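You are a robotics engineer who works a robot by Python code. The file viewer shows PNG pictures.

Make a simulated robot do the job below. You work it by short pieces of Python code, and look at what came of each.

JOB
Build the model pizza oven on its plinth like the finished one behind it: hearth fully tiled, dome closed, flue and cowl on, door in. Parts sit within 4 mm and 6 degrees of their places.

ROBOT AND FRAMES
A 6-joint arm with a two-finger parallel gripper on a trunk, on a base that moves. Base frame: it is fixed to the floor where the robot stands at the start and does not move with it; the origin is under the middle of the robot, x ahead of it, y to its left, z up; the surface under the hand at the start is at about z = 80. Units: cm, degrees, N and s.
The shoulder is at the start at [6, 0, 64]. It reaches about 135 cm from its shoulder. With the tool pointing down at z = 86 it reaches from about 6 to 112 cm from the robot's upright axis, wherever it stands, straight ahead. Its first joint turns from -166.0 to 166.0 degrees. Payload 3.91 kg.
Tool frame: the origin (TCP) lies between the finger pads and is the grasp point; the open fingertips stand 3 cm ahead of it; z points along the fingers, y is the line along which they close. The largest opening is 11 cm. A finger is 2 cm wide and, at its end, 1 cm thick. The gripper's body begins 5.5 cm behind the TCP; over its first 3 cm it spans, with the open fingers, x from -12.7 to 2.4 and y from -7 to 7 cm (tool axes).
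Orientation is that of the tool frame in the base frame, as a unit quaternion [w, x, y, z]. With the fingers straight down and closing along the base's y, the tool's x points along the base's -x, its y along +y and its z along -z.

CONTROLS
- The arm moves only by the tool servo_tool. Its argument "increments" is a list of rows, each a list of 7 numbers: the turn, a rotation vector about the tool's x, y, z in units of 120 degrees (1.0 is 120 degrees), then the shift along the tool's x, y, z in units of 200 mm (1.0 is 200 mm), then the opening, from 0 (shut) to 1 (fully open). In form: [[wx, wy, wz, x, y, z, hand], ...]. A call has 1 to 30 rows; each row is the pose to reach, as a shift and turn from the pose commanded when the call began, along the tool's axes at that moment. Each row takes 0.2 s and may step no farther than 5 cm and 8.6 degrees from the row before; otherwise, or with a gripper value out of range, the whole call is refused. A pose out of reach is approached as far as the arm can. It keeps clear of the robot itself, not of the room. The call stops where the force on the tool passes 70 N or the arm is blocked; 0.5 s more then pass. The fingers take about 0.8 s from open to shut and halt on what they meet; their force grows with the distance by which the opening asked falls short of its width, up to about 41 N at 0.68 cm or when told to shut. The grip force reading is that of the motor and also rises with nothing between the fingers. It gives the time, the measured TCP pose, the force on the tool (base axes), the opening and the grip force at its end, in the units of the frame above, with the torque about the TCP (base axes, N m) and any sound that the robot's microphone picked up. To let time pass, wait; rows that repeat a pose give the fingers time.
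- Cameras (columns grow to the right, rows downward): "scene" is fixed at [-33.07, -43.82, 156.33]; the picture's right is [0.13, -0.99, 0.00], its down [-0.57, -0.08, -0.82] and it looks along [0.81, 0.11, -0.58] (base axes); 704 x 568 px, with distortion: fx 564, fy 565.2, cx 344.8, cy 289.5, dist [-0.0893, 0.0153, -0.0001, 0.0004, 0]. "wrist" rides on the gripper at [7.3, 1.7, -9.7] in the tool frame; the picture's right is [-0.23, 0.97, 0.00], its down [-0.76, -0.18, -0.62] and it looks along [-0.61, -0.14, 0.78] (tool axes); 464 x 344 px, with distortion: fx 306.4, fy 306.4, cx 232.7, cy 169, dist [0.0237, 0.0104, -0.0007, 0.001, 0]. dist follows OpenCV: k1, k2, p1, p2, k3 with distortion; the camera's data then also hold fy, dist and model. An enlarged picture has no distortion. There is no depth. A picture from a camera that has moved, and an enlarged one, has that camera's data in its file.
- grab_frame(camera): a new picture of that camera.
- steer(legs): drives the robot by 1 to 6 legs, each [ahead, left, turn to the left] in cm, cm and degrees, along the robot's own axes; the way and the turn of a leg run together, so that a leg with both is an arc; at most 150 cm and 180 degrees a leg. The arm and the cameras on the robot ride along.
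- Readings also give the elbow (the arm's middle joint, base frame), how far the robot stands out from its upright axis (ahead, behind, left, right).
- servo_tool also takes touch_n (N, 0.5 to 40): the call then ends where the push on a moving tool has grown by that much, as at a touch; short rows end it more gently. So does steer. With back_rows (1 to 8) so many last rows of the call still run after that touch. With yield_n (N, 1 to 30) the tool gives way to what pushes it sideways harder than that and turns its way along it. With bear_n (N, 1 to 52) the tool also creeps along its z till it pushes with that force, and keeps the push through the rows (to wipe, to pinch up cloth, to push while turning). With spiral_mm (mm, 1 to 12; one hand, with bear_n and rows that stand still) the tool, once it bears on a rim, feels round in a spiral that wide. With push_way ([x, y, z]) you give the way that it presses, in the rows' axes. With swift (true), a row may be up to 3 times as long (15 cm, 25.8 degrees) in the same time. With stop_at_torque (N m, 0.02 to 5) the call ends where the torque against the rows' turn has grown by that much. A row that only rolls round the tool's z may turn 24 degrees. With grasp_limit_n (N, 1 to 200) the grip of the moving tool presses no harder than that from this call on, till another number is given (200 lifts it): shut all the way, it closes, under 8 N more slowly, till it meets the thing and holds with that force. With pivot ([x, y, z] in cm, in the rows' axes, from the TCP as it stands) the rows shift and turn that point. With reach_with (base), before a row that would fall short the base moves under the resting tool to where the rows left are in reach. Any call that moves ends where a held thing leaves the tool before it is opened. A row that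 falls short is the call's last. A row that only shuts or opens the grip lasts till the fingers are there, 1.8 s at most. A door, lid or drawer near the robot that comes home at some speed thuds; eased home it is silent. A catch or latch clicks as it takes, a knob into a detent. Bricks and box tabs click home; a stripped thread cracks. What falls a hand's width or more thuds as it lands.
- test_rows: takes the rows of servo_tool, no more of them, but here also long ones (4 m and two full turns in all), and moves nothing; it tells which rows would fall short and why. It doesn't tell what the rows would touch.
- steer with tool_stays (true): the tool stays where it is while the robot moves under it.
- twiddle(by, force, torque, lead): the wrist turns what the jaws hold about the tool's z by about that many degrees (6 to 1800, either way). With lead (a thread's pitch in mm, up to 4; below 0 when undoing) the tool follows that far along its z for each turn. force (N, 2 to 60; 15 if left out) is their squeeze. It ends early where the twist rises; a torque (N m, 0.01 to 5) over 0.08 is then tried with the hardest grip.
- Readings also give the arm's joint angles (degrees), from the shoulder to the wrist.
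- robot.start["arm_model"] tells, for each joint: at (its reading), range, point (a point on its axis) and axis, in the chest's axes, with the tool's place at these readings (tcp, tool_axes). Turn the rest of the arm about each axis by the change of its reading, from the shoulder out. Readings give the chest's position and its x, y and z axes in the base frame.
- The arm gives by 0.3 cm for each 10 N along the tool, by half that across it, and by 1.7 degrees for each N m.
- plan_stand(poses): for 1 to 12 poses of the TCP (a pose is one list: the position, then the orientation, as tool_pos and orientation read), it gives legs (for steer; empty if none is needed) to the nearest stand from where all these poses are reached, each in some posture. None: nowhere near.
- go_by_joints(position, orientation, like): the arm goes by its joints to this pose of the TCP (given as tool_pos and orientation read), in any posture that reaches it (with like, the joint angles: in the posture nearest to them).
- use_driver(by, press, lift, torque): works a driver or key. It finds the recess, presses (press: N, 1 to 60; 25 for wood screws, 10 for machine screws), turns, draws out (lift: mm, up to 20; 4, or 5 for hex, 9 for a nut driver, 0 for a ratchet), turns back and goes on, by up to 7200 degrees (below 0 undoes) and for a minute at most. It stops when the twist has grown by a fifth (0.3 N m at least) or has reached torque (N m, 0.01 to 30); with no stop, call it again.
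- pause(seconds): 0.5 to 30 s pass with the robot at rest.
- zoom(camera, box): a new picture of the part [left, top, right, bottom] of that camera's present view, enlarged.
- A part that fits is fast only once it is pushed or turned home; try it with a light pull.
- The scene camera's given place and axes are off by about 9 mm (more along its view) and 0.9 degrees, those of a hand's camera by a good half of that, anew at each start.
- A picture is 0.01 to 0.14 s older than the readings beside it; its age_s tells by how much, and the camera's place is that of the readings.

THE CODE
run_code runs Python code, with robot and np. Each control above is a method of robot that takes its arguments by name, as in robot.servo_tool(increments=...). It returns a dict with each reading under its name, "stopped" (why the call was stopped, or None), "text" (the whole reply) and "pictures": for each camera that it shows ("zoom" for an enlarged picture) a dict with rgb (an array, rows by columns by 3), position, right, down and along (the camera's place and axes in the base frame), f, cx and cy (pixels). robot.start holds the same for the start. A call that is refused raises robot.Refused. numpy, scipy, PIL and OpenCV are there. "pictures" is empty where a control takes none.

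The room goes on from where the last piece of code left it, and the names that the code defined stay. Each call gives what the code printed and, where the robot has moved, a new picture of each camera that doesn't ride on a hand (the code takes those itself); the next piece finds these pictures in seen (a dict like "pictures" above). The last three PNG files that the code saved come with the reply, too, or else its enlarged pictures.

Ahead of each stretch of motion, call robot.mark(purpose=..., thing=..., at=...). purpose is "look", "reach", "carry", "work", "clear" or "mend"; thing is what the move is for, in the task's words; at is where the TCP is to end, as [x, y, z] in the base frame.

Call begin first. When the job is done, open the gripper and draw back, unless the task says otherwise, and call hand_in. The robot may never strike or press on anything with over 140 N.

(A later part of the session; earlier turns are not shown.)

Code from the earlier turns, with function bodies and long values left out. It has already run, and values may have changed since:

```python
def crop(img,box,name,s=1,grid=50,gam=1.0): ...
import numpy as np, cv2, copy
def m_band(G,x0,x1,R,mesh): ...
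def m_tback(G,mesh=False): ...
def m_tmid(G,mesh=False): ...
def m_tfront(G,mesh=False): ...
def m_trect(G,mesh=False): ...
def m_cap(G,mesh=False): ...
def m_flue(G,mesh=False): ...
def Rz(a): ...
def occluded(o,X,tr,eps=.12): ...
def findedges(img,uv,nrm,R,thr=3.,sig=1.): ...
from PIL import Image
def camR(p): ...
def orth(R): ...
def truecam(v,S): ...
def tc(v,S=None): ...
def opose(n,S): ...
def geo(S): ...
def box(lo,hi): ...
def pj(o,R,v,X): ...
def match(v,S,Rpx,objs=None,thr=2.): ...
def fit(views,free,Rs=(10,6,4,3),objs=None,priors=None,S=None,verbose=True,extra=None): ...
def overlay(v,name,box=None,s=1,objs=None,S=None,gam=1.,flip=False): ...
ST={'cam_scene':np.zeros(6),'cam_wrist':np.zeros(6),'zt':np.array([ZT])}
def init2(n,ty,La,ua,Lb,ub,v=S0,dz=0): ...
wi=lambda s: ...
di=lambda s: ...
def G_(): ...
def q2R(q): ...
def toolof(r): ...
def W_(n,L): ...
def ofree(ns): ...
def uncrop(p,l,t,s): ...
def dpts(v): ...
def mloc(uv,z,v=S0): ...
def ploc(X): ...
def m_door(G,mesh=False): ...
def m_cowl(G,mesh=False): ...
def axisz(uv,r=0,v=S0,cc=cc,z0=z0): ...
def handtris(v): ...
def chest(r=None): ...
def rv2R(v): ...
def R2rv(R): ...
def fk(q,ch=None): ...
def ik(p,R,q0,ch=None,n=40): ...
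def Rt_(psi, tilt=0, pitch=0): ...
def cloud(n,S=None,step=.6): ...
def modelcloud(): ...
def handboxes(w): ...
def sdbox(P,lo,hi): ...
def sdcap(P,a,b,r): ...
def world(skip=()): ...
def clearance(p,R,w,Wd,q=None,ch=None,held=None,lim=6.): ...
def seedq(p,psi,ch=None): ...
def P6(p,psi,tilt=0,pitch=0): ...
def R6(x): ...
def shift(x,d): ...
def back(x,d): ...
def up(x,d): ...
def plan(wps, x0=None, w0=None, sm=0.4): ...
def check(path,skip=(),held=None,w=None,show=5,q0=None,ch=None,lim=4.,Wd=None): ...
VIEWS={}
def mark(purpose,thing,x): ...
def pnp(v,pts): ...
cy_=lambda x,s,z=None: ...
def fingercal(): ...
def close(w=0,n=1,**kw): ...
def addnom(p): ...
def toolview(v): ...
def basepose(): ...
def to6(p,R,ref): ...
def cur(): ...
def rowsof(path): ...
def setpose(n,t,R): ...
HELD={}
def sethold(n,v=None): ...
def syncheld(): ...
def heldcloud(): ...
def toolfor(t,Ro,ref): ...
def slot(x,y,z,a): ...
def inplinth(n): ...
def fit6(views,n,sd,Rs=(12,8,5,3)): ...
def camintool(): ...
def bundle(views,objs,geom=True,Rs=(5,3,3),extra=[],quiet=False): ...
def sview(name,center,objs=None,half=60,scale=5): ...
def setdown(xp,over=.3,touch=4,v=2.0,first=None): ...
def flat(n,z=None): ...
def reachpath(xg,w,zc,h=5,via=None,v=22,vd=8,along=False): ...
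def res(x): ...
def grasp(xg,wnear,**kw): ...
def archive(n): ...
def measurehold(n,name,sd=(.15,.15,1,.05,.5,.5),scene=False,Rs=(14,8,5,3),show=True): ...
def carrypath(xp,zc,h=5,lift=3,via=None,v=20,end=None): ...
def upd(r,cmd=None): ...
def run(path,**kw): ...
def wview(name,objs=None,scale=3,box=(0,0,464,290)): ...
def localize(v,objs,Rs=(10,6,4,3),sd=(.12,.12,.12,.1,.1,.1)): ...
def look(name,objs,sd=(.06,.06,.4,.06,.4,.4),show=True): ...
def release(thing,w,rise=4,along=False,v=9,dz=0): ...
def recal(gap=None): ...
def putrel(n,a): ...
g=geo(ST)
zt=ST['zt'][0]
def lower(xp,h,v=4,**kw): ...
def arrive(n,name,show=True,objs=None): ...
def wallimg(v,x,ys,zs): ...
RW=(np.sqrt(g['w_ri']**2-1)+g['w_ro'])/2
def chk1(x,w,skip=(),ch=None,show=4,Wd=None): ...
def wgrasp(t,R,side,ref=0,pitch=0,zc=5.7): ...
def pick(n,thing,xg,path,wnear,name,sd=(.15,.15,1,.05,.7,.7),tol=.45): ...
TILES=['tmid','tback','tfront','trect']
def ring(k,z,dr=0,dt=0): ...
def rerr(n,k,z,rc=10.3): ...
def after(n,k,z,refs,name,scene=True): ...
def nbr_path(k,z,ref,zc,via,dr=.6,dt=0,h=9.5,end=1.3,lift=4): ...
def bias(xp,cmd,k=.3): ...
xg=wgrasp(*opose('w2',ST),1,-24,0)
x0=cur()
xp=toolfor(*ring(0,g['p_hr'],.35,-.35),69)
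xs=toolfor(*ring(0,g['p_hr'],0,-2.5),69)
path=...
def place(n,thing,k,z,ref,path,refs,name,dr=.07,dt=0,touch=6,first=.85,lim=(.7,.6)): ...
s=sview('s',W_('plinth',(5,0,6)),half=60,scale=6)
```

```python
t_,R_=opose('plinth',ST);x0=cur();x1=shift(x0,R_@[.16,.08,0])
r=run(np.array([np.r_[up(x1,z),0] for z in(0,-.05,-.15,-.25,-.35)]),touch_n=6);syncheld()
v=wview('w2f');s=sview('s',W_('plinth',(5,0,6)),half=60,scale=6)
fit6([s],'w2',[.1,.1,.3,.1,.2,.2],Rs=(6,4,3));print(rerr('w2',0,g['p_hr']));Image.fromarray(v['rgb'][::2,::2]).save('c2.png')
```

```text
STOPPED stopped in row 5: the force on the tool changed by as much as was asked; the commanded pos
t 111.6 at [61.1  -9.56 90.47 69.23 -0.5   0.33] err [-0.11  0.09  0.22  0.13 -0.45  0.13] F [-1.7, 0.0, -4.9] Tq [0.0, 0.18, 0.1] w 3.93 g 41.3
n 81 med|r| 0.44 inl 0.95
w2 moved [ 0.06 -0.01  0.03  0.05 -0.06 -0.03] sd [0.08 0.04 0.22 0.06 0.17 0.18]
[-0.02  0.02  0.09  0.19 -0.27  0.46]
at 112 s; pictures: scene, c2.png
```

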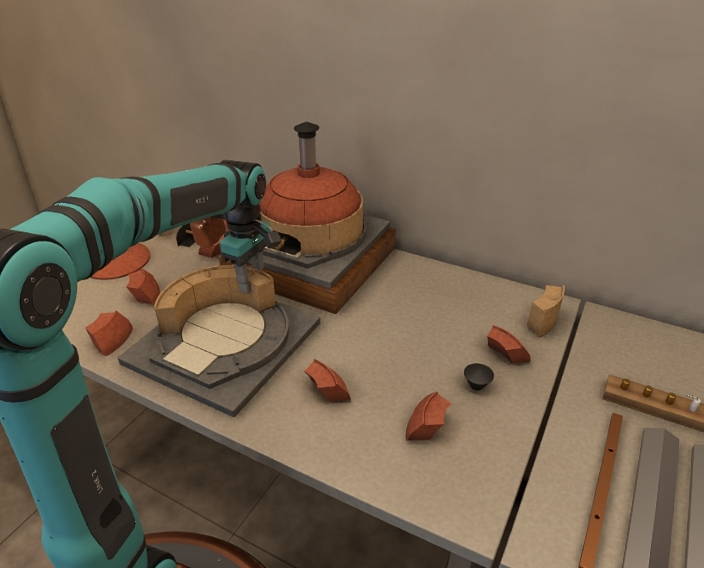

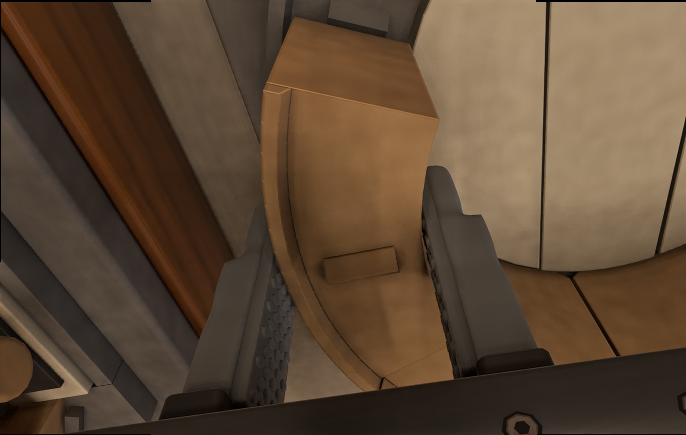

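```python
r=release('wall block',5.6,5);v=after('w2',0,g['p_hr'],['plinth','w1','w3']+TILES,'w2e');flat('w2',g['p_hr'])
xg=wgrasp(*opose('w4',ST),1,-30,-14)
path=reachpath(xg,6.4,zt+15.5,h=5.5,via=[P6([55,-36,zt+16],22,0,-6)]);check(path,show=8)
```

```text
t 114.0 at [61.19 -9.53 95.37 69.3  -0.3   0.18] err [ 0.09  0.02 -0.1   0.07  0.2  -0.16] F [-0.1, 0.3, -0.1] Tq [0.0, 0.02, 0.02] w 5.6 g 0.1
n 132 med|r| 0.4 inl 0.95
view shift [ 0.07 -0.   -0.11  0.15  0.05  0.08] sd [0.08 0.09 0.08 0.04 0.04 0.04]
n 154 med|r| 0.44 inl 0.99
w2 moved [ 0.08  0.03  0.04 -0.04  0.14 -0.1 ] sd [0.03 0.03 0.12 0.04 0.21 0.23]
placed [ 0.04  0.08 -0.02  0.23  0.14 -0.1 ]
rows 21 ikerr 0.0 jmargin [112.  82.  42. 157.  37.  94.] | F+/w4 1.15@20, f+/w4 1.18@18, f-/w4 1.25@18, F-/w4 1.25@19, f+/w2 1.94@2, f-/w2 2.24@0, over/model 2.47@3, over/roomwall 2.87@19
at 114 s; pictures: scene, c1.png
```

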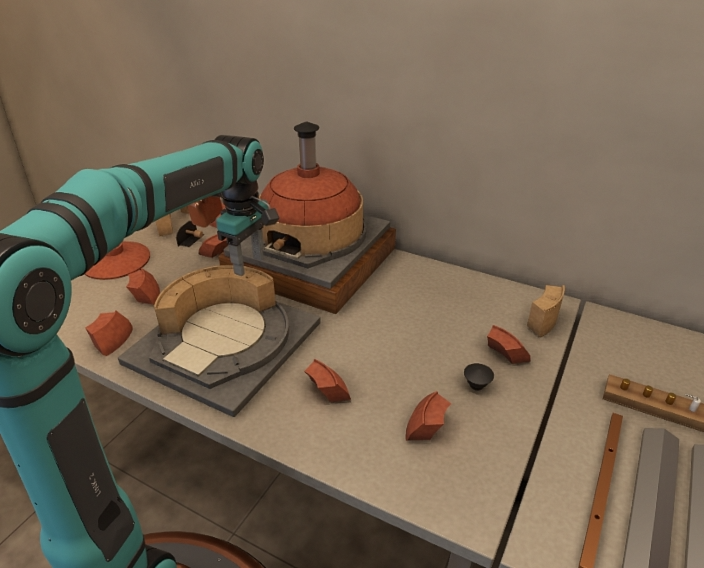

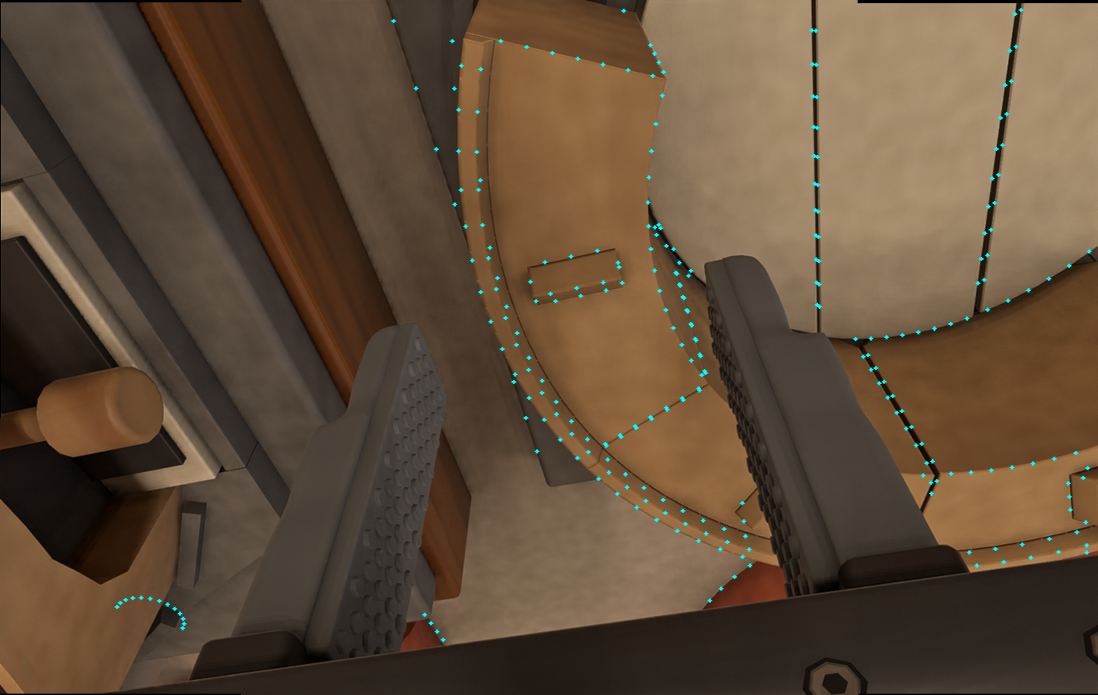

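```python
ok=pick('w4','wall block',xg,path,4.9,'w4')
x0=cur();xp=toolfor(*ring(-1,g['p_hr'],.35,-.35),18);xs=toolfor(*ring(-1,g['p_hr'],1,-2.5),18)
path=plan([(up(x0,4.5),0,10),(P6([62,-63,zt+15.5],-22,0,-14),0,18),(P6([52.5,-27,zt+15],14,0,-14),0,21),(up(xs,3.2),0,14),(up(xp,1.4),0,6)]);check(path,skip=['w4'],held=heldcloud(),w=3.9,show=8)
```

```text
t 118.5 at [ 65.19 -72.62  87.31 -29.68   0.03 -14.12] err [-0.02 -0.09  0.11  0.01  0.03 -0.12] F [0.7, -0.6, 0.3] Tq [0.02, 0.0, -0.04] w 6.38 g 0.1
n 88 med|r| 0.72 inl 0.86
view shift [ 0.01 -0.    0.06  0.12 -0.24  0.1 ] sd [0.08 0.08 0.07 0.02 0.02 0.02]
off [ 0.1  -0.33  0.21  0.07  0.02 -0.11]
t 120.0 at [ 65.14 -72.4   87.13 -29.61  -0.01 -14.06] err [-0.07  0.12 -0.06  0.08 -0.01 -0.06] F [-0.6, 1.3, 3.9] Tq [-0.09, -0.18, 0.02] w 3.93 g 40.8 mean force: [0.6, -0.23, 1.0]
n 66 med|r| 0.29 inl 0.88
w4 moved [-0.21  0.19  0.6  -0.04 -0.12  0.04] sd [0.03 0.02 0.15 0.02 0.15 0.14]
held [ 1.52 10.52  6.98] [ 89.46 -14.18   0.16]
rows 22 ikerr 0.01 jmargin [112.  71.  29. 153.  45. 121.] | held/w2 0.64@21, held/plinth 0.8@21, held/tback 1.11@21, held/tmid 1.26@21, f+/w2 2.82@21, over/roomwall 2.99@0, held/d3 3.03@5, F+/w2 3.52@21
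at 120 s; pictures: scene, c2.png, c1.png
```

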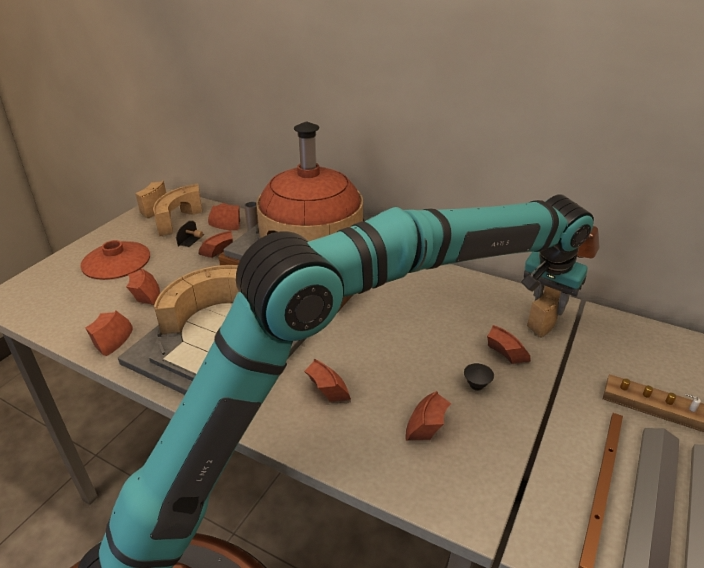

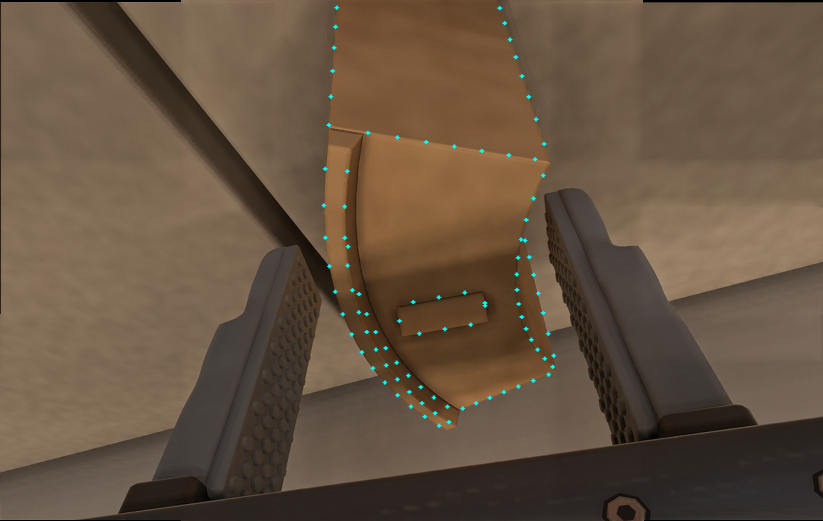

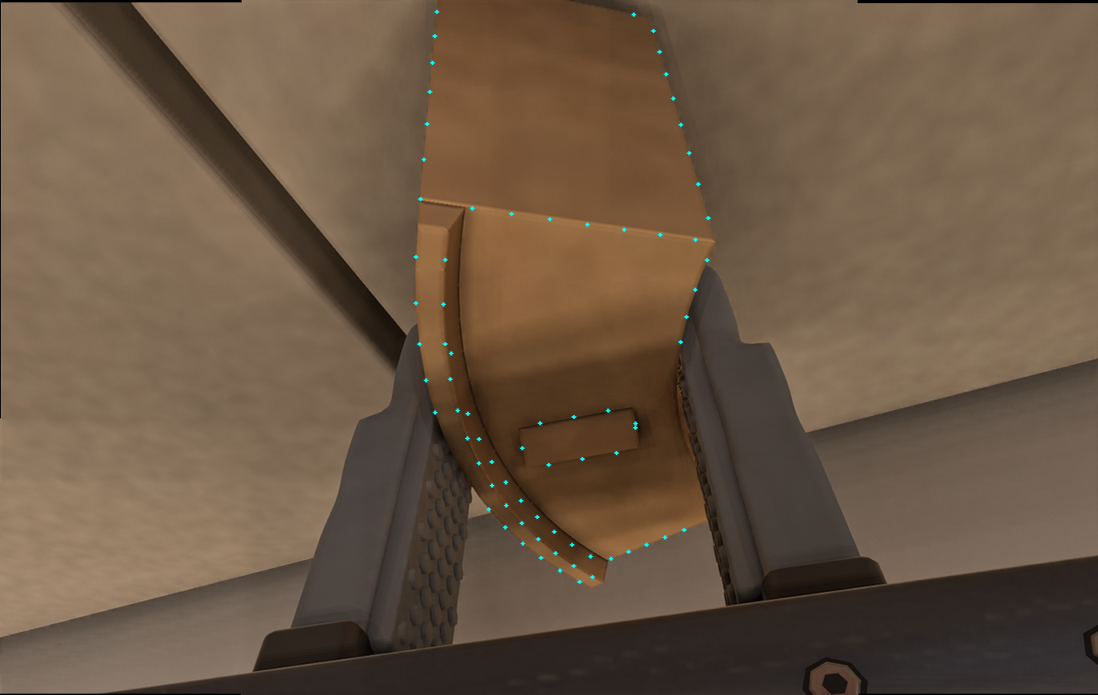

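```python
print(place('w4','wall block',-1,g['p_hr'],18,path,['plinth','w1','w3','w2']+TILES,'w4',dr=.1))
```

```text
t 125.0 at [ 53.94 -16.26  91.65  17.14   0.13 -14.29] err [-0.01  0.13 -0.15 -0.19  0.11 -0.11] F [-1.0, -0.1, -4.7] Tq [-0.02, -0.01, 0.01] w 3.93 g 40.8
n 109 med|r| 0.5 inl 0.91
view shift [ 0.03 -0.04 -0.04  0.09  0.01  0.04] sd [0.09 0.1  0.07 0.03 0.04 0.04]
n 68 med|r| 0.31 inl 0.93
w4 moved [-0.01 -0.01  0.06 -0.    0.07 -0.09] sd [0.03 0.01 0.13 0.02 0.13 0.13]
in plinth [  0.03  -0.32   4.5  -51.59   0.22  -0.18] held [ 1.53 10.52  6.98] [ 89.4  -14.12   0.09]
hover [ 0.27 -0.21  1.32 -0.17  0.22 -0.18]
STOPPED stopped in row 6: the force on the tool changed by as much as was asked; the commanded pos
t 127.0 at [ 54.2  -15.99  90.38  17.23  -0.17 -14.09] err [-0.04  0.02  0.29  0.04 -0.15  0.07] F [0.7, 1.1, -2.2] Tq [0.06, 0.04, 0.08] w 3.93 g 40.9
in plinth [  0.02  -0.01   3.23 -51.46  -0.02   0.12]
n 92 med|r| 0.52 inl 0.87
view shift [ 0.03 -0.03 -0.06  0.08  0.01  0.  ] sd [0.08 0.1  0.07 0.03 0.03 0.03]
n 67 med|r| 0.22 inl 0.94
w4 moved [-0.   -0.    0.02  0.    0.   -0.02] sd [0.03 0.01 0.13 0.02 0.12 0.13]
in plinth [  0.11   0.03   3.24 -51.5    0.01   0.12] held [ 1.54 10.52  6.98] [ 89.38 -14.11   0.08]
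down [ 0.04  0.09  0.   -0.07  0.01  0.12]
True
at 127 s; pictures: scene, c1.png, c2.png
```

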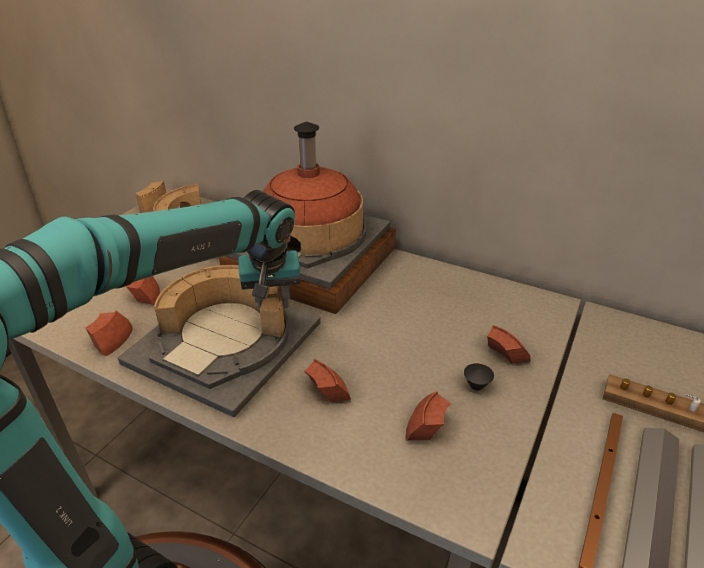

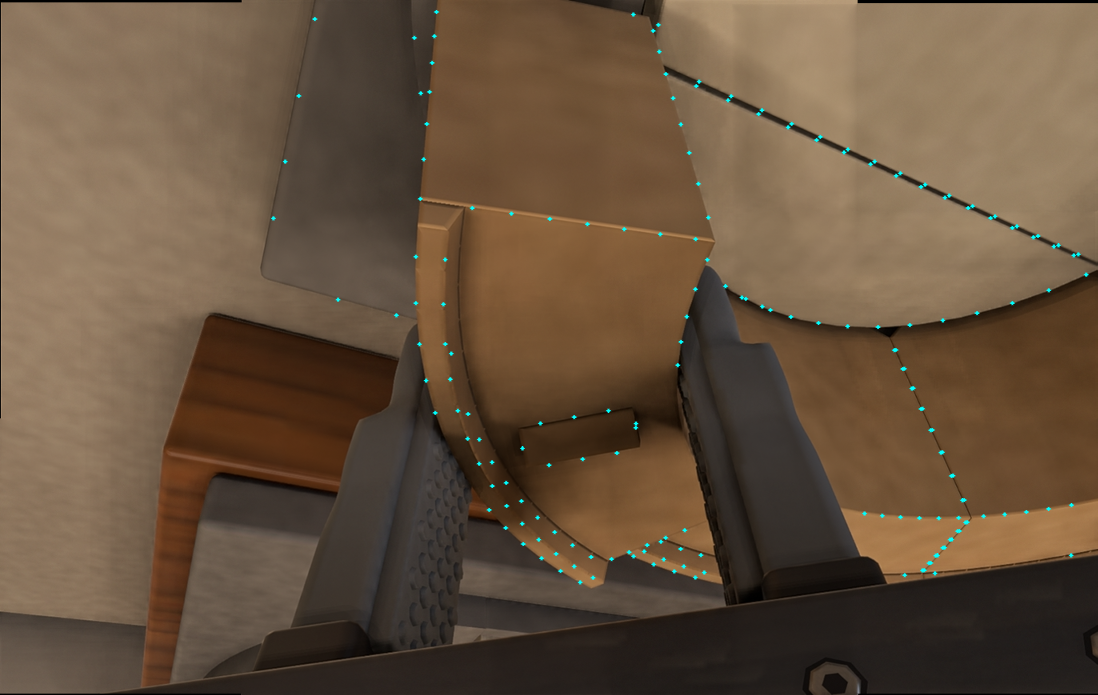

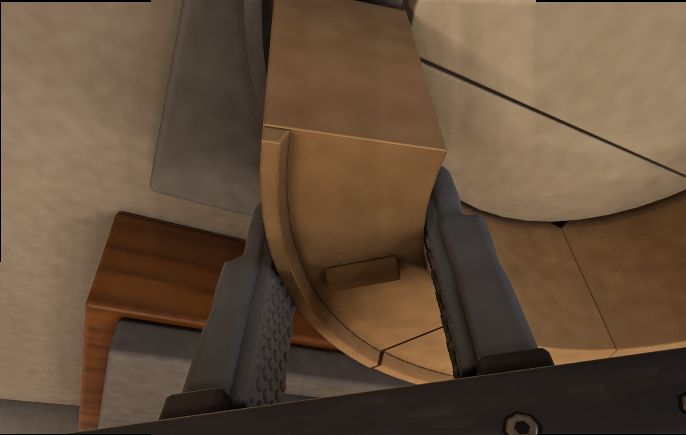

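```python
r=release('wall block',5.6,5);v=after('w4',-1,g['p_hr'],['plinth','w1','w3','w2']+TILES,'w4e');flat('w4',g['p_hr'])
xg=wgrasp(*opose('w5',ST),1,-12,-25)
xa=up(xg,6)
path=plan([(P6([56,-8,zt+17],14,0,-15),6.6,20),(P6([72,12,zt+17],3,0,-20),6.6,22),(P6([99,29.5,zt+14.5],-11,0,-25),6.6,22),(xa,6.6,15),(up(xg,1.5),6.6,10),(xg,6.6,7)]);check(path,show=10)
print(robot.test_rows(increments=rowsof(path))['text'])
```

```text
t 129.4 at [ 54.22 -15.9   95.32  17.19  -0.19 -14.04] err [-0.07  0.09 -0.07  0.02 -0.    0.08] F [-0.3, 1.0, -0.6] Tq [-0.01, -0.02, -0.04] w 5.61 g 0.0
n 167 med|r| 0.36 inl 0.9
view shift [ 0.02 -0.04 -0.05  0.02 -0.08  0.09] sd [0.07 0.09 0.08 0.04 0.03 0.03]
n 183 med|r| 0.4 inl 0.91
w4 moved [ 0.01 -0.   -0.02 -0.02  0.33 -0.1 ] sd [0.04 0.03 0.11 0.04 0.2  0.21]
placed [ 0.04  0.09 -0.   -0.1   0.33 -0.1 ]
rows 23 ikerr 0.01 jmargin [143.  72.  32. 149.  45. 132.] | F+/w5 1.16@22, f+/w5 1.24@20, f-/w5 1.35@19, F-/w5 1.35@21, f-/w4 1.68@0, F-/arch 1.86@22, f-/arch 2.54@22, f+/w4 2.86@0, f+/w3 3.11@4, f-/w2 3.2@3
every row is in reach
at 129 s; pictures: scene, c1.png
```

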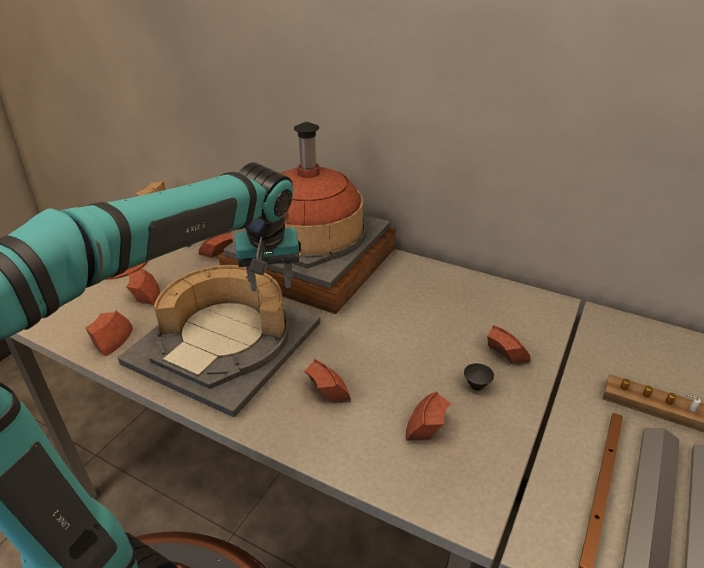

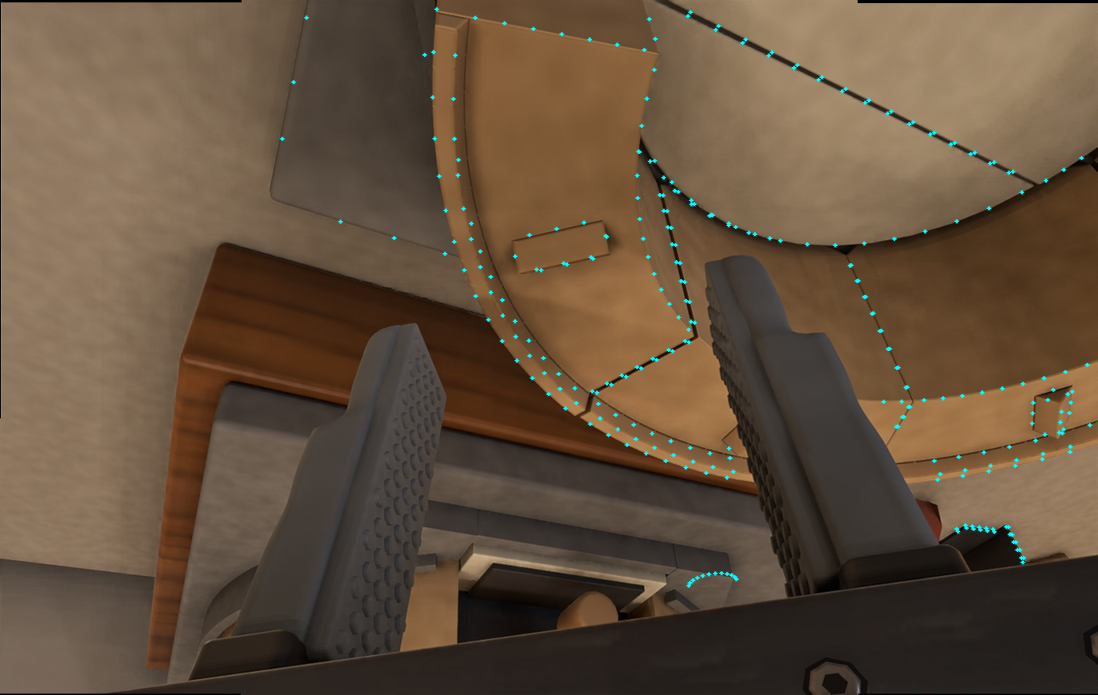

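```python
path=plan([(P6([56,-8,zt+17],14,0,-15),6.6,20),(P6([72,12,zt+17],3,0,-20),6.6,22),(P6([99,29.5,zt+14.5],-11,0,-25),6.6,22),(xa,6.6,12)])
mark('reach','wall block',xg);r=run(path)
v=wview('w5h');localize(v,['w5','arch'],Rs=(16,10,6,3),sd=(.1,.1,.1,.15,.15,.1));overlay(v,'c1',[0,0,1400,900],.8)
```

```text
t 134.6 at [104.63  33.24  93.02 -12.58   0.3  -25.02] err [-0.17  0.06 -0.08  0.16  0.3  -0.02] F [0.4, -0.3, -0.4] Tq [0.02, 0.03, 0.0] w 6.59 g 0.1
n 135 med|r| 0.4 inl 0.93
view shift [-0.04 -0.04  0.02  0.2   0.04 -0.03] sd [0.07 0.08 0.05 0.03 0.02 0.02]
at 135 s; pictures: scene, c1.png
```

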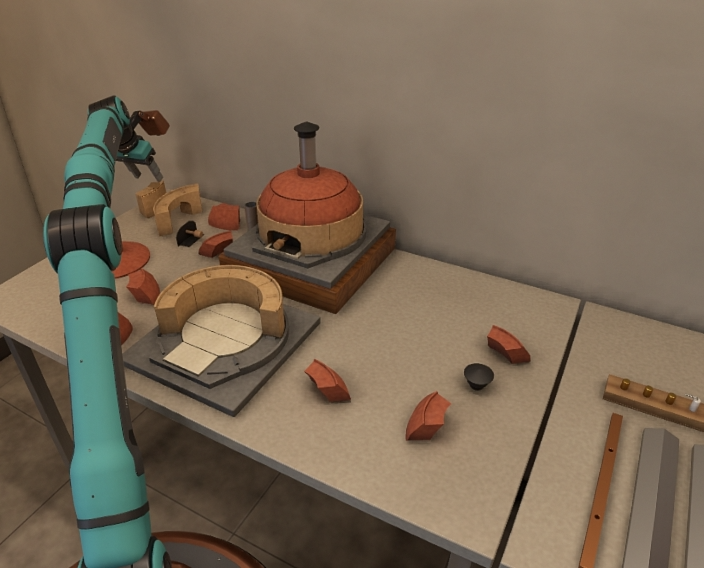

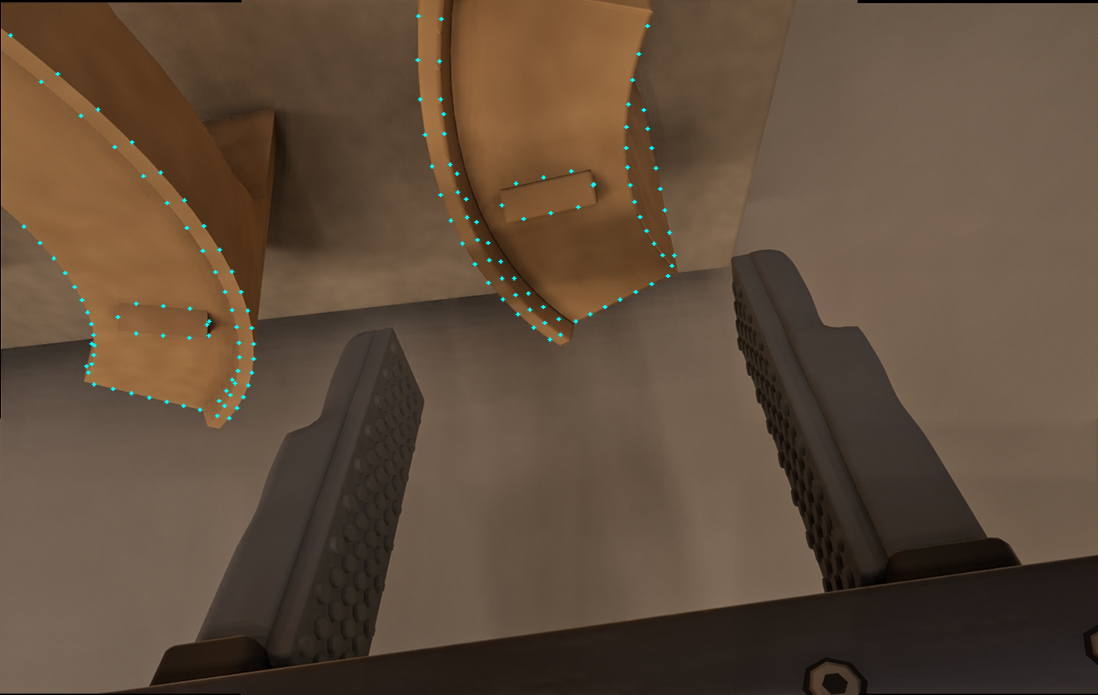

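```python
path=plan([(up(xg,1.5),6.3,10),(xg,6.2,7)])
ok=pick('w5','wall block',xg,path,4.9,'w5')
x0=cur();xp=toolfor(*ring(-2,g['p_hr'],.35,-.35),-33);xs=toolfor(*ring(-2,g['p_hr'],0,-2.2),-33)
path=plan([(up(x0,4.5),0,10),(P6([98,31,zt+16.8],-13,0,-25),0,14),(P6([72,17,zt+20],-20,0,-25),0,22),(P6([50,0,zt+20.3],-30,0,-25),0,22),(shift(up(xs,9),[0,2,0]),0,18),(up(xs,3.2),0,14),(up(xp,1.4),0,6)]);check(path,skip=['w5'],held=heldcloud(),w=3.9,show=10)
```

```text
t 136.4 at [104.71  33.13  87.13 -12.81  -0.01 -25.13] err [-0.09 -0.04  0.03 -0.08 -0.01 -0.13] F [0.1, -0.3, 0.0] Tq [0.0, 0.03, -0.02] w 6.21 g 0.0
n 85 med|r| 0.61 inl 0.82
view shift [-0.01 -0.05 -0.1   0.02  0.04  0.06] sd [0.09 0.08 0.08 0.02 0.02 0.02]
off [-0.07 -0.01  0.11 -0.18 -0.02 -0.18]
t 137.8 at [104.74  33.03  87.06 -12.64   0.11 -24.96] err [-0.07 -0.14 -0.04  0.1   0.11  0.04] F [0.5, 0.5, 2.8] Tq [-0.12, 0.04, -0.02] w 4.03 g 40.9 mean force: [-0.02, 0.26, 0.91]
n 43 med|r| 0.97 inl 0.65
w5 moved [-0.04 -0.06 -1.03 -0.01 -0.65 -0.12] sd [0.1  0.03 0.29 0.04 0.21 0.28]
held [ 2.36 10.63  6.63] [ 91.25 -25.61  -0.54]
rows 29 ikerr 0.01 jmargin [143.  55.  17. 146.  47. 127.] | held/w4 0.64@28, held/plinth 0.8@28, held/tmid 1.14@28, held/tfront 1.22@28, held/arch 2.15@5, held/w3 2.43@17, held/tback 2.44@28, held/w1 2.47@17, f+/w4 2.62@28, held/trect 3.03@26
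at 138 s; pictures: scene, c2.png, c1.png
```

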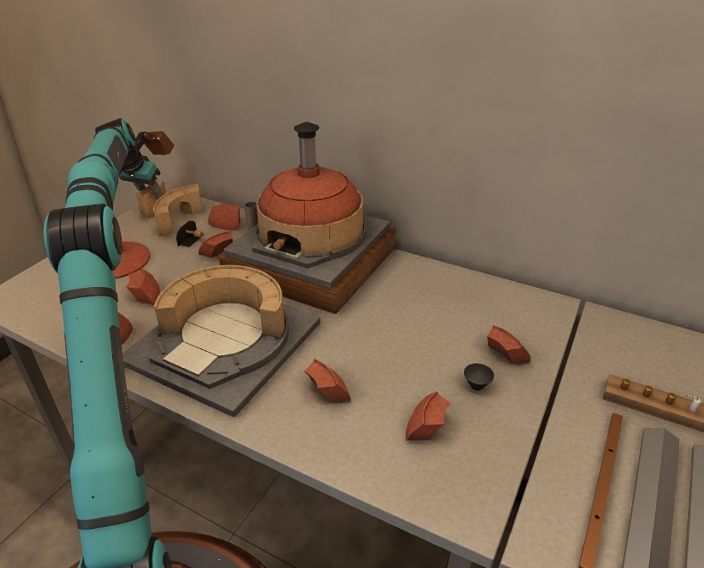

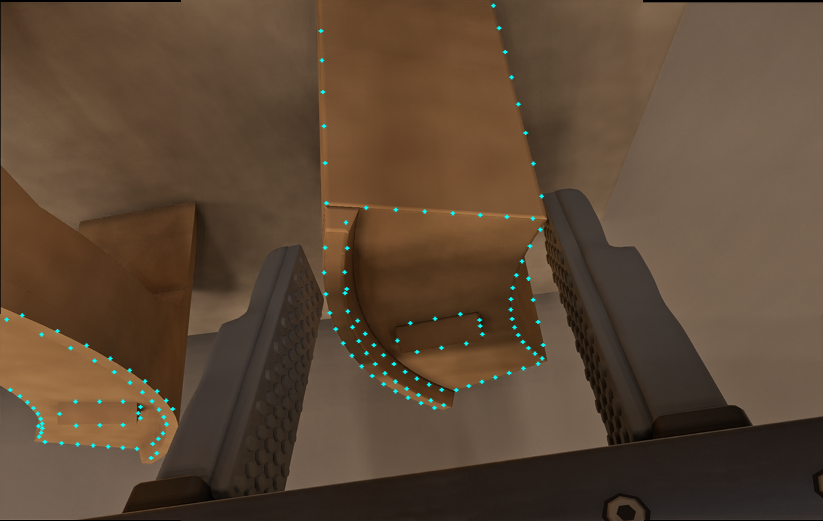

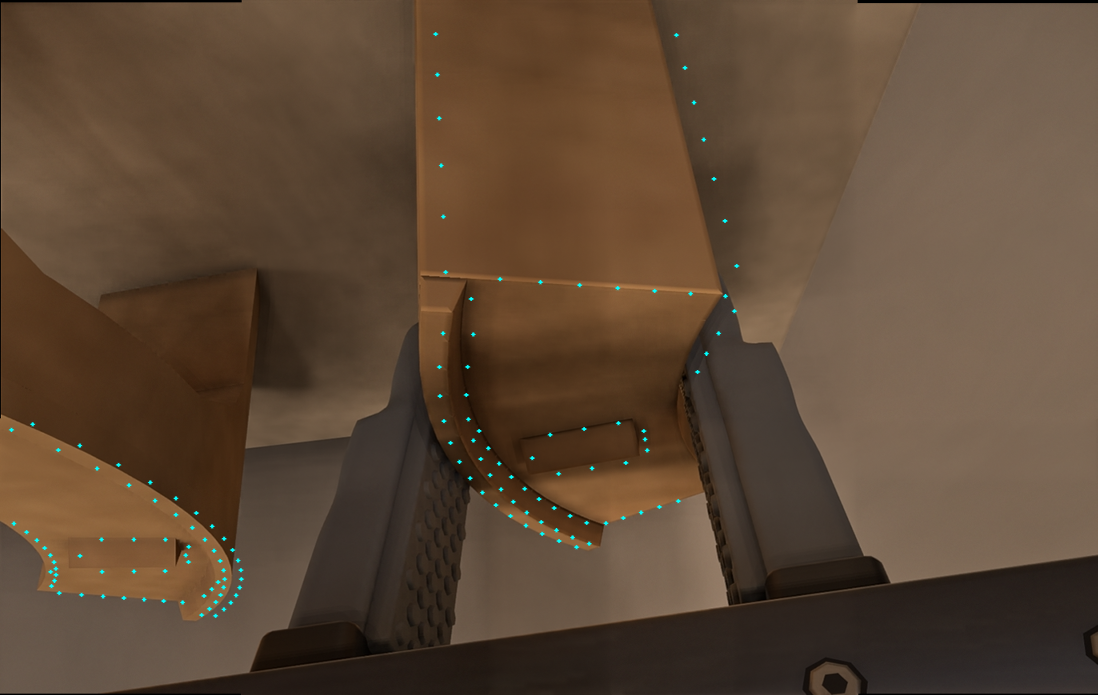

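```python
def centre(n,L):
    p,R=basepose();ST['o_'+n]=np.r_[ST['o_'+n+'0'][:4],0,0];d=(W_(n,L)-p)@R[:,1];h=R[:,1].copy();h[2]=0;ST['o_'+n][:2]-=(d*h/(h@h))[:2]
centre('w5',(RW,0,5.7));v=VIEWS['w5b']
fit6([v],'w5',[.3,.3,2,.05,1,1],Rs=(30,20,12,6,3));sethold('w5');print(HELD['t'],to6(np.zeros(3),HELD['R'],0)[3:]);overlay(v,'c1',[0,0,1400,900],.8)
```

```text
n 69 med|r| 0.31 inl 0.81
w5 moved [-0.3   0.03  0.93 -0.02 -0.1   0.06] sd [0.04 0.02 0.17 0.03 0.13 0.16]
[ 2.61 10.51  6.53] [ 89.09 -25.06   0.56]
at 138 s; pictures: c1.png
```

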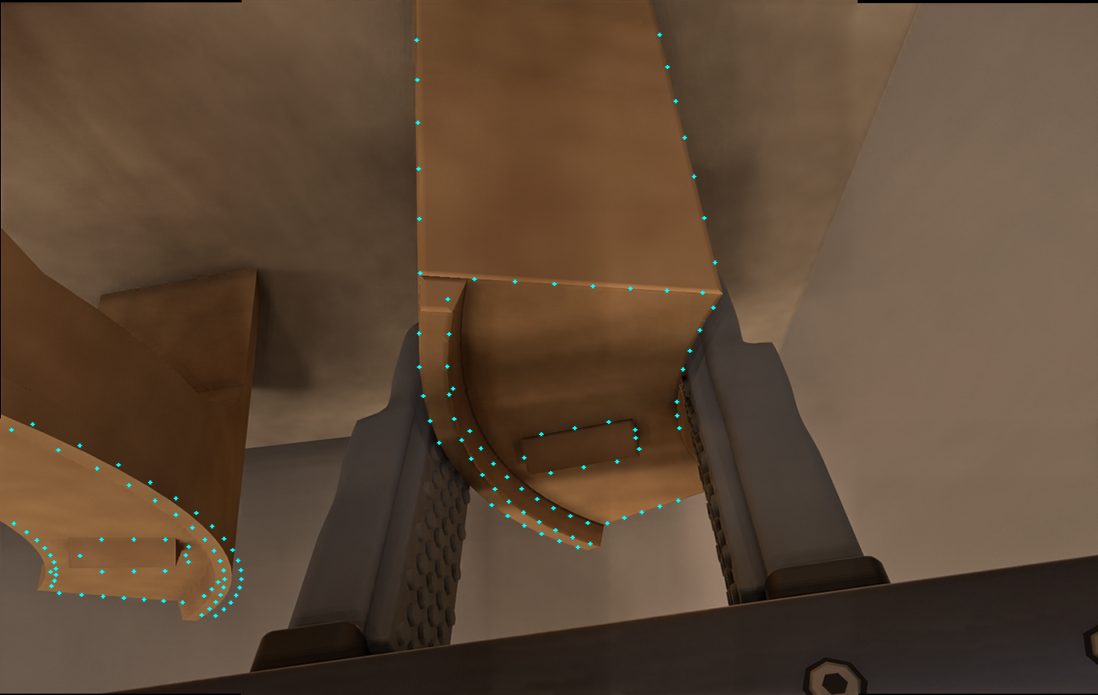

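```python
x0=cur();xp=toolfor(*ring(-2,g['p_hr'],.35,-.35),-33);xs=toolfor(*ring(-2,g['p_hr'],0,-2.2),-33)
path=plan([(up(x0,4.5),0,10),(P6([99,31.5,zt+17.2],-13,0,-25),0,14),(P6([72,17,zt+20],-20,0,-25),0,22),(P6([50,0,zt+20.3],-30,0,-25),0,22),(shift(up(xs,9),[0,2,0]),0,18),(up(xs,3.2),0,14),(up(xp,1.4),0,6)]);check(path,skip=['w5'],held=heldcloud(),w=3.9,show=10)
WALLS=['w1','w3','w2','w4']
mark('carry','wall block',xp);r=run(path)
v=look('w5c',['plinth']+WALLS+TILES);print(rerr('w5',-2,g['p_hr']))
```

```text
rows 29 ikerr 0.01 jmargin [143.  55.  17. 146.  46. 127.] | held/w4 0.64@28, held/plinth 0.8@28, held/tmid 1.14@28, held/tfront 1.22@28, held/w1 2.41@17, held/w3 2.43@17, held/tback 2.44@28, f+/w4 2.56@28, held/arch 2.64@5, held/trect 3.03@26
t 144.5 at [ 44.46 -14.44  91.5  -34.44   0.04 -25.09] err [-0.06 -0.07 -0.21 -0.03 -0.13 -0.03] F [0.0, -1.1, -3.9] Tq [0.04, 0.02, -0.01] w 4.03 g 40.8
n 126 med|r| 0.38 inl 0.83
view shift [ 0.03 -0.05 -0.02  0.05 -0.01  0.03] sd [0.09 0.09 0.1  0.03 0.04 0.04]
n 69 med|r| 0.23 inl 0.81
w5 moved [-0.01 -0.    0.08 -0.01  0.09 -0.09] sd [0.03 0.02 0.14 0.03 0.13 0.16]
in plinth [  -0.38   -0.33    4.47 -102.82    0.13    0.1 ] held [ 2.62 10.5   6.54] [ 88.99 -24.97   0.51]
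[ 0.4  -0.29  1.23  0.04  0.13  0.1 ]
at 145 s; pictures: scene, c1.png
```

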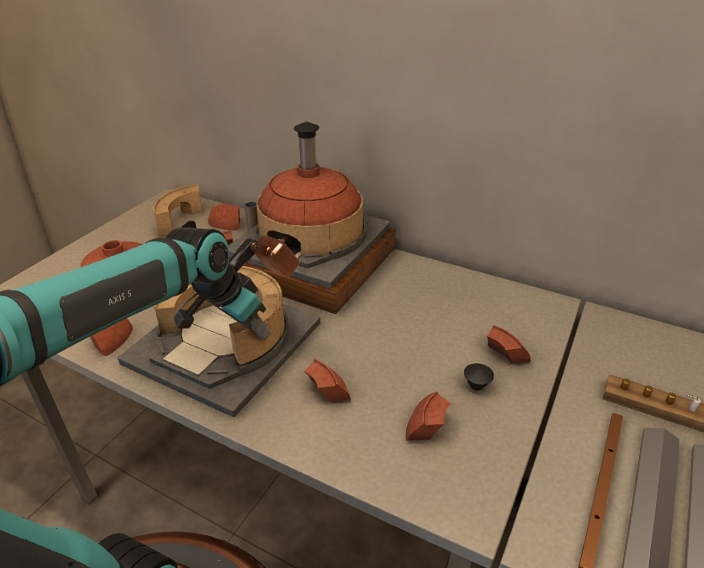

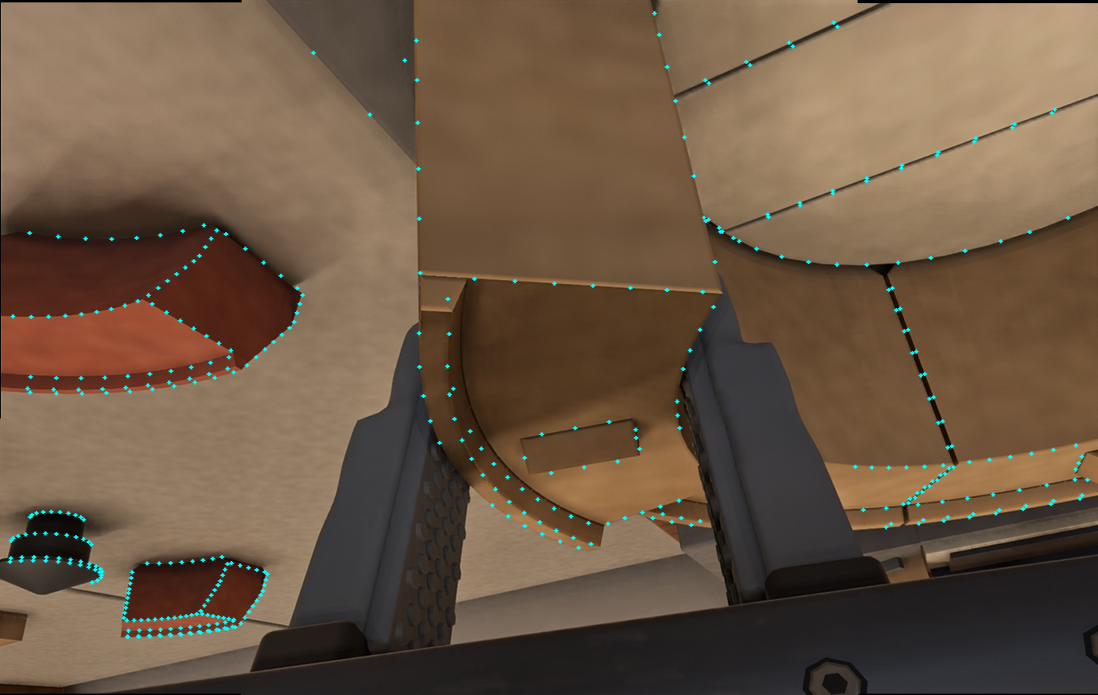

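```python
r=setdown(bias(toolfor(*ring(-2,g['p_hr'],.1,.04),-33),path[-1]),touch=6,first=.8)
v=look('w5d',['plinth']+WALLS+TILES,show=False);print(rerr('w5',-2,g['p_hr']));Image.fromarray(v['rgb'][::2,::2]).save('c2.png')
```

```text
STOPPED stopped in row 6: the force on the tool changed by as much as was asked; the commanded pos
t 146.4 at [ 45.08 -14.24  90.26 -34.36   0.02 -24.9 ] err [ 0.1   0.16  0.25  0.15 -0.01  0.09] F [0.2, 0.1, -2.9] Tq [0.03, 0.08, -0.03] w 4.03 g 40.1
in plinth [   0.03    0.07    3.18 -102.73   -0.07    0.06]
n 139 med|r| 0.33 inl 0.88
view shift [ 0.01 -0.07 -0.05  0.01 -0.07  0.05] sd [0.09 0.07 0.09 0.02 0.04 0.03]
n 70 med|r| 0.31 inl 0.8
w5 moved [-0.01 -0.   -0.03 -0.01 -0.06 -0.05] sd [0.03 0.02 0.14 0.03 0.12 0.16]
in plinth [   0.08   -0.01    3.24 -102.81   -0.08    0.06] held [ 2.63 10.5   6.55] [ 89.03 -25.03   0.45]
[-0.01  0.09  0.01  0.05 -0.08  0.06]
at 146 s; pictures: scene, c2.png
```

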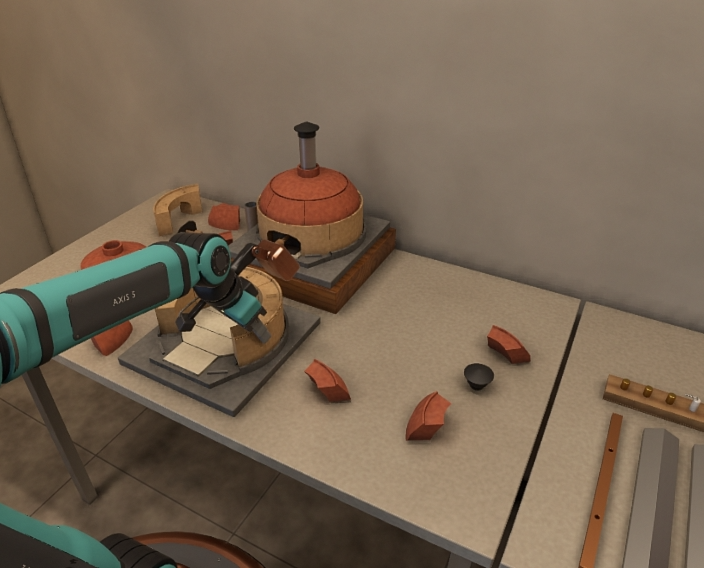

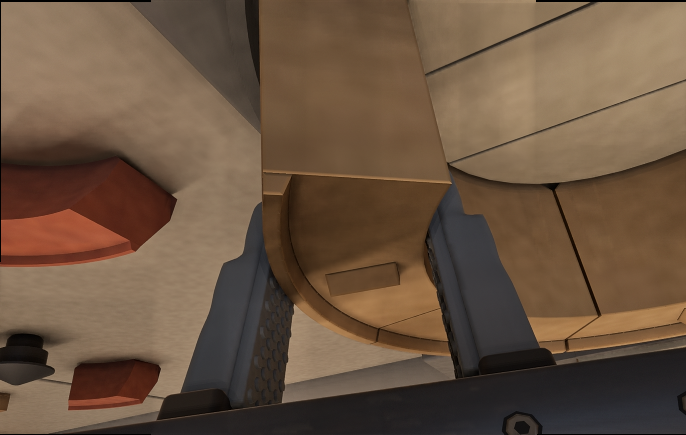

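```python
r=release('wall block',5.7,5);v=after('w5',-2,g['p_hr'],['plinth']+WALLS+TILES,'w5e');flat('w5',g['p_hr']);WALLS.append('w5')
xg=wgrasp(*opose('arch',ST),-1,-16,-14,zc=6.0);xa=up(xg,5.5)
path=plan([(P6([50,-7,zt+17],-31,0,-23),6.4,20),(P6([72,12,zt+16.5],-24,0,-19),6.4,22),(P6([95,23,zt+14.5],-17,0,-14),6.4,22),(xa,6.4,15),(up(xg,1.5),6.3,10),(xg,6.2,7)]);check(path,show=10)
```

```text
t 148.5 at [ 45.03 -14.26  95.27 -34.35   0.01 -24.92] err [-0.06  0.07 -0.05  0.06  0.04  0.04] F [0.3, 1.1, 0.5] Tq [0.01, 0.01, 0.0] w 5.66 g 0.1
n 157 med|r| 0.26 inl 0.9
view shift [-0.02 -0.02 -0.03  0.06 -0.04  0.06] sd [0.09 0.08 0.09 0.03 0.04 0.04]
n 153 med|r| 0.35 inl 0.93
w5 moved [ 0.02 -0.02 -0.08 -0.01 -0.09 -0.04] sd [0.03 0.02 0.11 0.04 0.14 0.22]
placed [-0.01  0.1  -0.01 -0.03 -0.09 -0.04]
rows 22 ikerr 0.0 jmargin [147.  59.  21. 151.  39. 130.] | f-/arch 1.08@21, F-/arch 1.08@21, f+/arch 1.15@21, F+/arch 1.15@21, f-/w5 1.62@0, f-/w3 2.85@6, f+/w5 2.92@0, f+/w3 2.98@5, F-/w5 3.76@0, f+/w4 3.81@0
at 148 s; pictures: scene, c1.png
```

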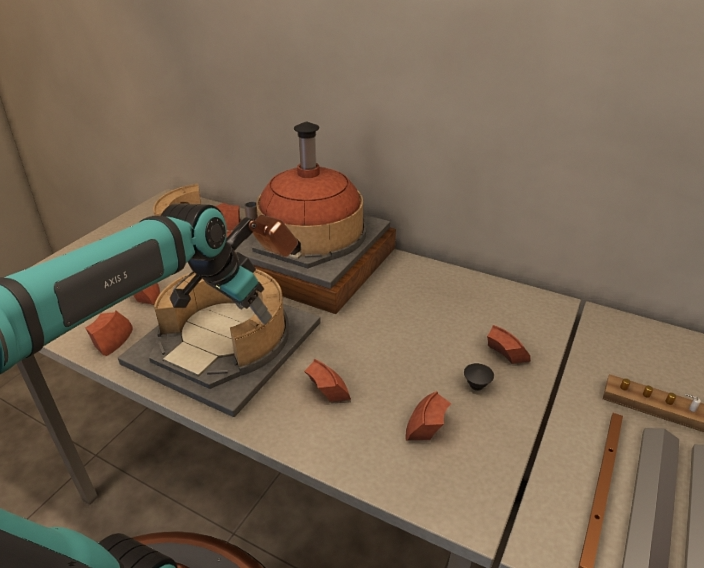

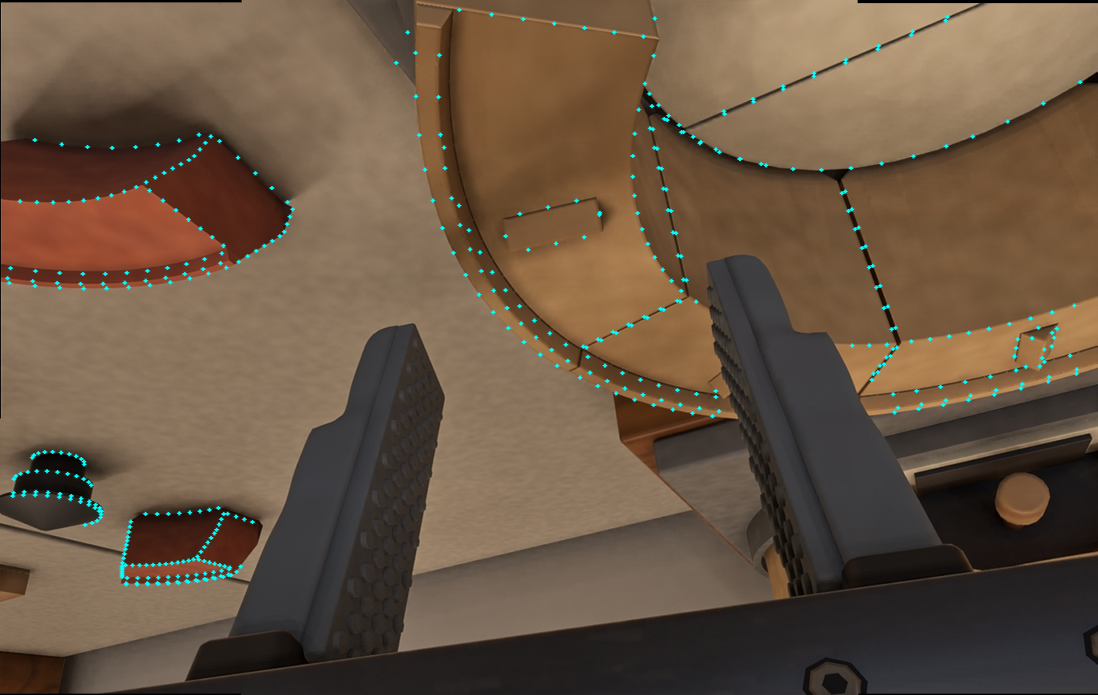

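```python
def pick(n,thing,xg,path,wnear,name,L,sd=(.25,.25,1.5,.05,1,1),tol=.45):
    mark('reach',thing,xg);r=run(path)
    if r['stopped']: return False
    v=arrive(n,name+'a');print('off',cur()-xg);archive(n)
    if np.abs(cur()-xg)[:3].max()>tol: return False
    r=grasp(xg,wnear)
    if L is not None: centre(n,L)
    measurehold(n,name+'b',sd,Rs=(24,16,10,6,3));return True
ok=pick('arch','arch block',xg,path,4.9,'ar',(RW,0,6))
x0=cur();xp=toolfor(*ring(3.5,g['p_hr'],.8,0),69);xs=toolfor(*ring(3.5,g['p_hr'],2.2,0),69)
path=plan([(up(x0,4.5),0,10),(P6([95,25,zt+15.5],-12,0,-14),0,14),(P6([66,18,zt+20],25,0,-14),0,21),(P6([44,4,zt+20.3],64,0,-14),0,20),(up(xs,9),0,16),(up(xs,4),0,13),(up(xp,1.3),0,6)]);check(path,skip=['arch'],held=heldcloud(),w=3.9,show=10)
```

```text
t 154.4 at [100.11  25.43  87.43 -16.49   0.18 -13.81] err [-0.11  0.04 -0.06 -0.14  0.18  0.19] F [0.7, -0.2, -0.6] Tq [0.0, -0.02, 0.02] w 6.24 g 0.2
n 117 med|r| 0.22 inl 0.89
view shift [ 0.    0.02 -0.06  0.13  0.1  -0.07] sd [0.09 0.06 0.06 0.02 0.01 0.02]
off [ 0.01  0.14 -0.13 -0.2   0.18  0.21]
t 155.9 at [100.15  25.29  87.48 -16.12  -0.   -13.98] err [-0.07 -0.09 -0.01  0.23 -0.    0.02] F [-0.9, 1.0, 0.0] Tq [-0.02, 0.11, -0.04] w 4.04 g 40.7 mean force: [-0.42, 0.24, -0.01]
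n 95 med|r| 0.25 inl 0.96
arch moved [-0.04  0.07  0.14  0.02 -0.02  0.12] sd [0.03 0.03 0.1  0.02 0.1  0.2 ]
held [  1.5  -10.48   7.28] [-89.91  13.96   0.15]
rows 27 ikerr 0.01 jmargin [147.  57.  19. 150.  32.  87.] | held/w1 0.66@26, held/w5 0.8@26, held/trect 0.93@26, held/plinth 0.97@26, held/tfront 1.22@26, held/w3 2.72@14
at 156 s; pictures: scene, c2.png, c1.png
```

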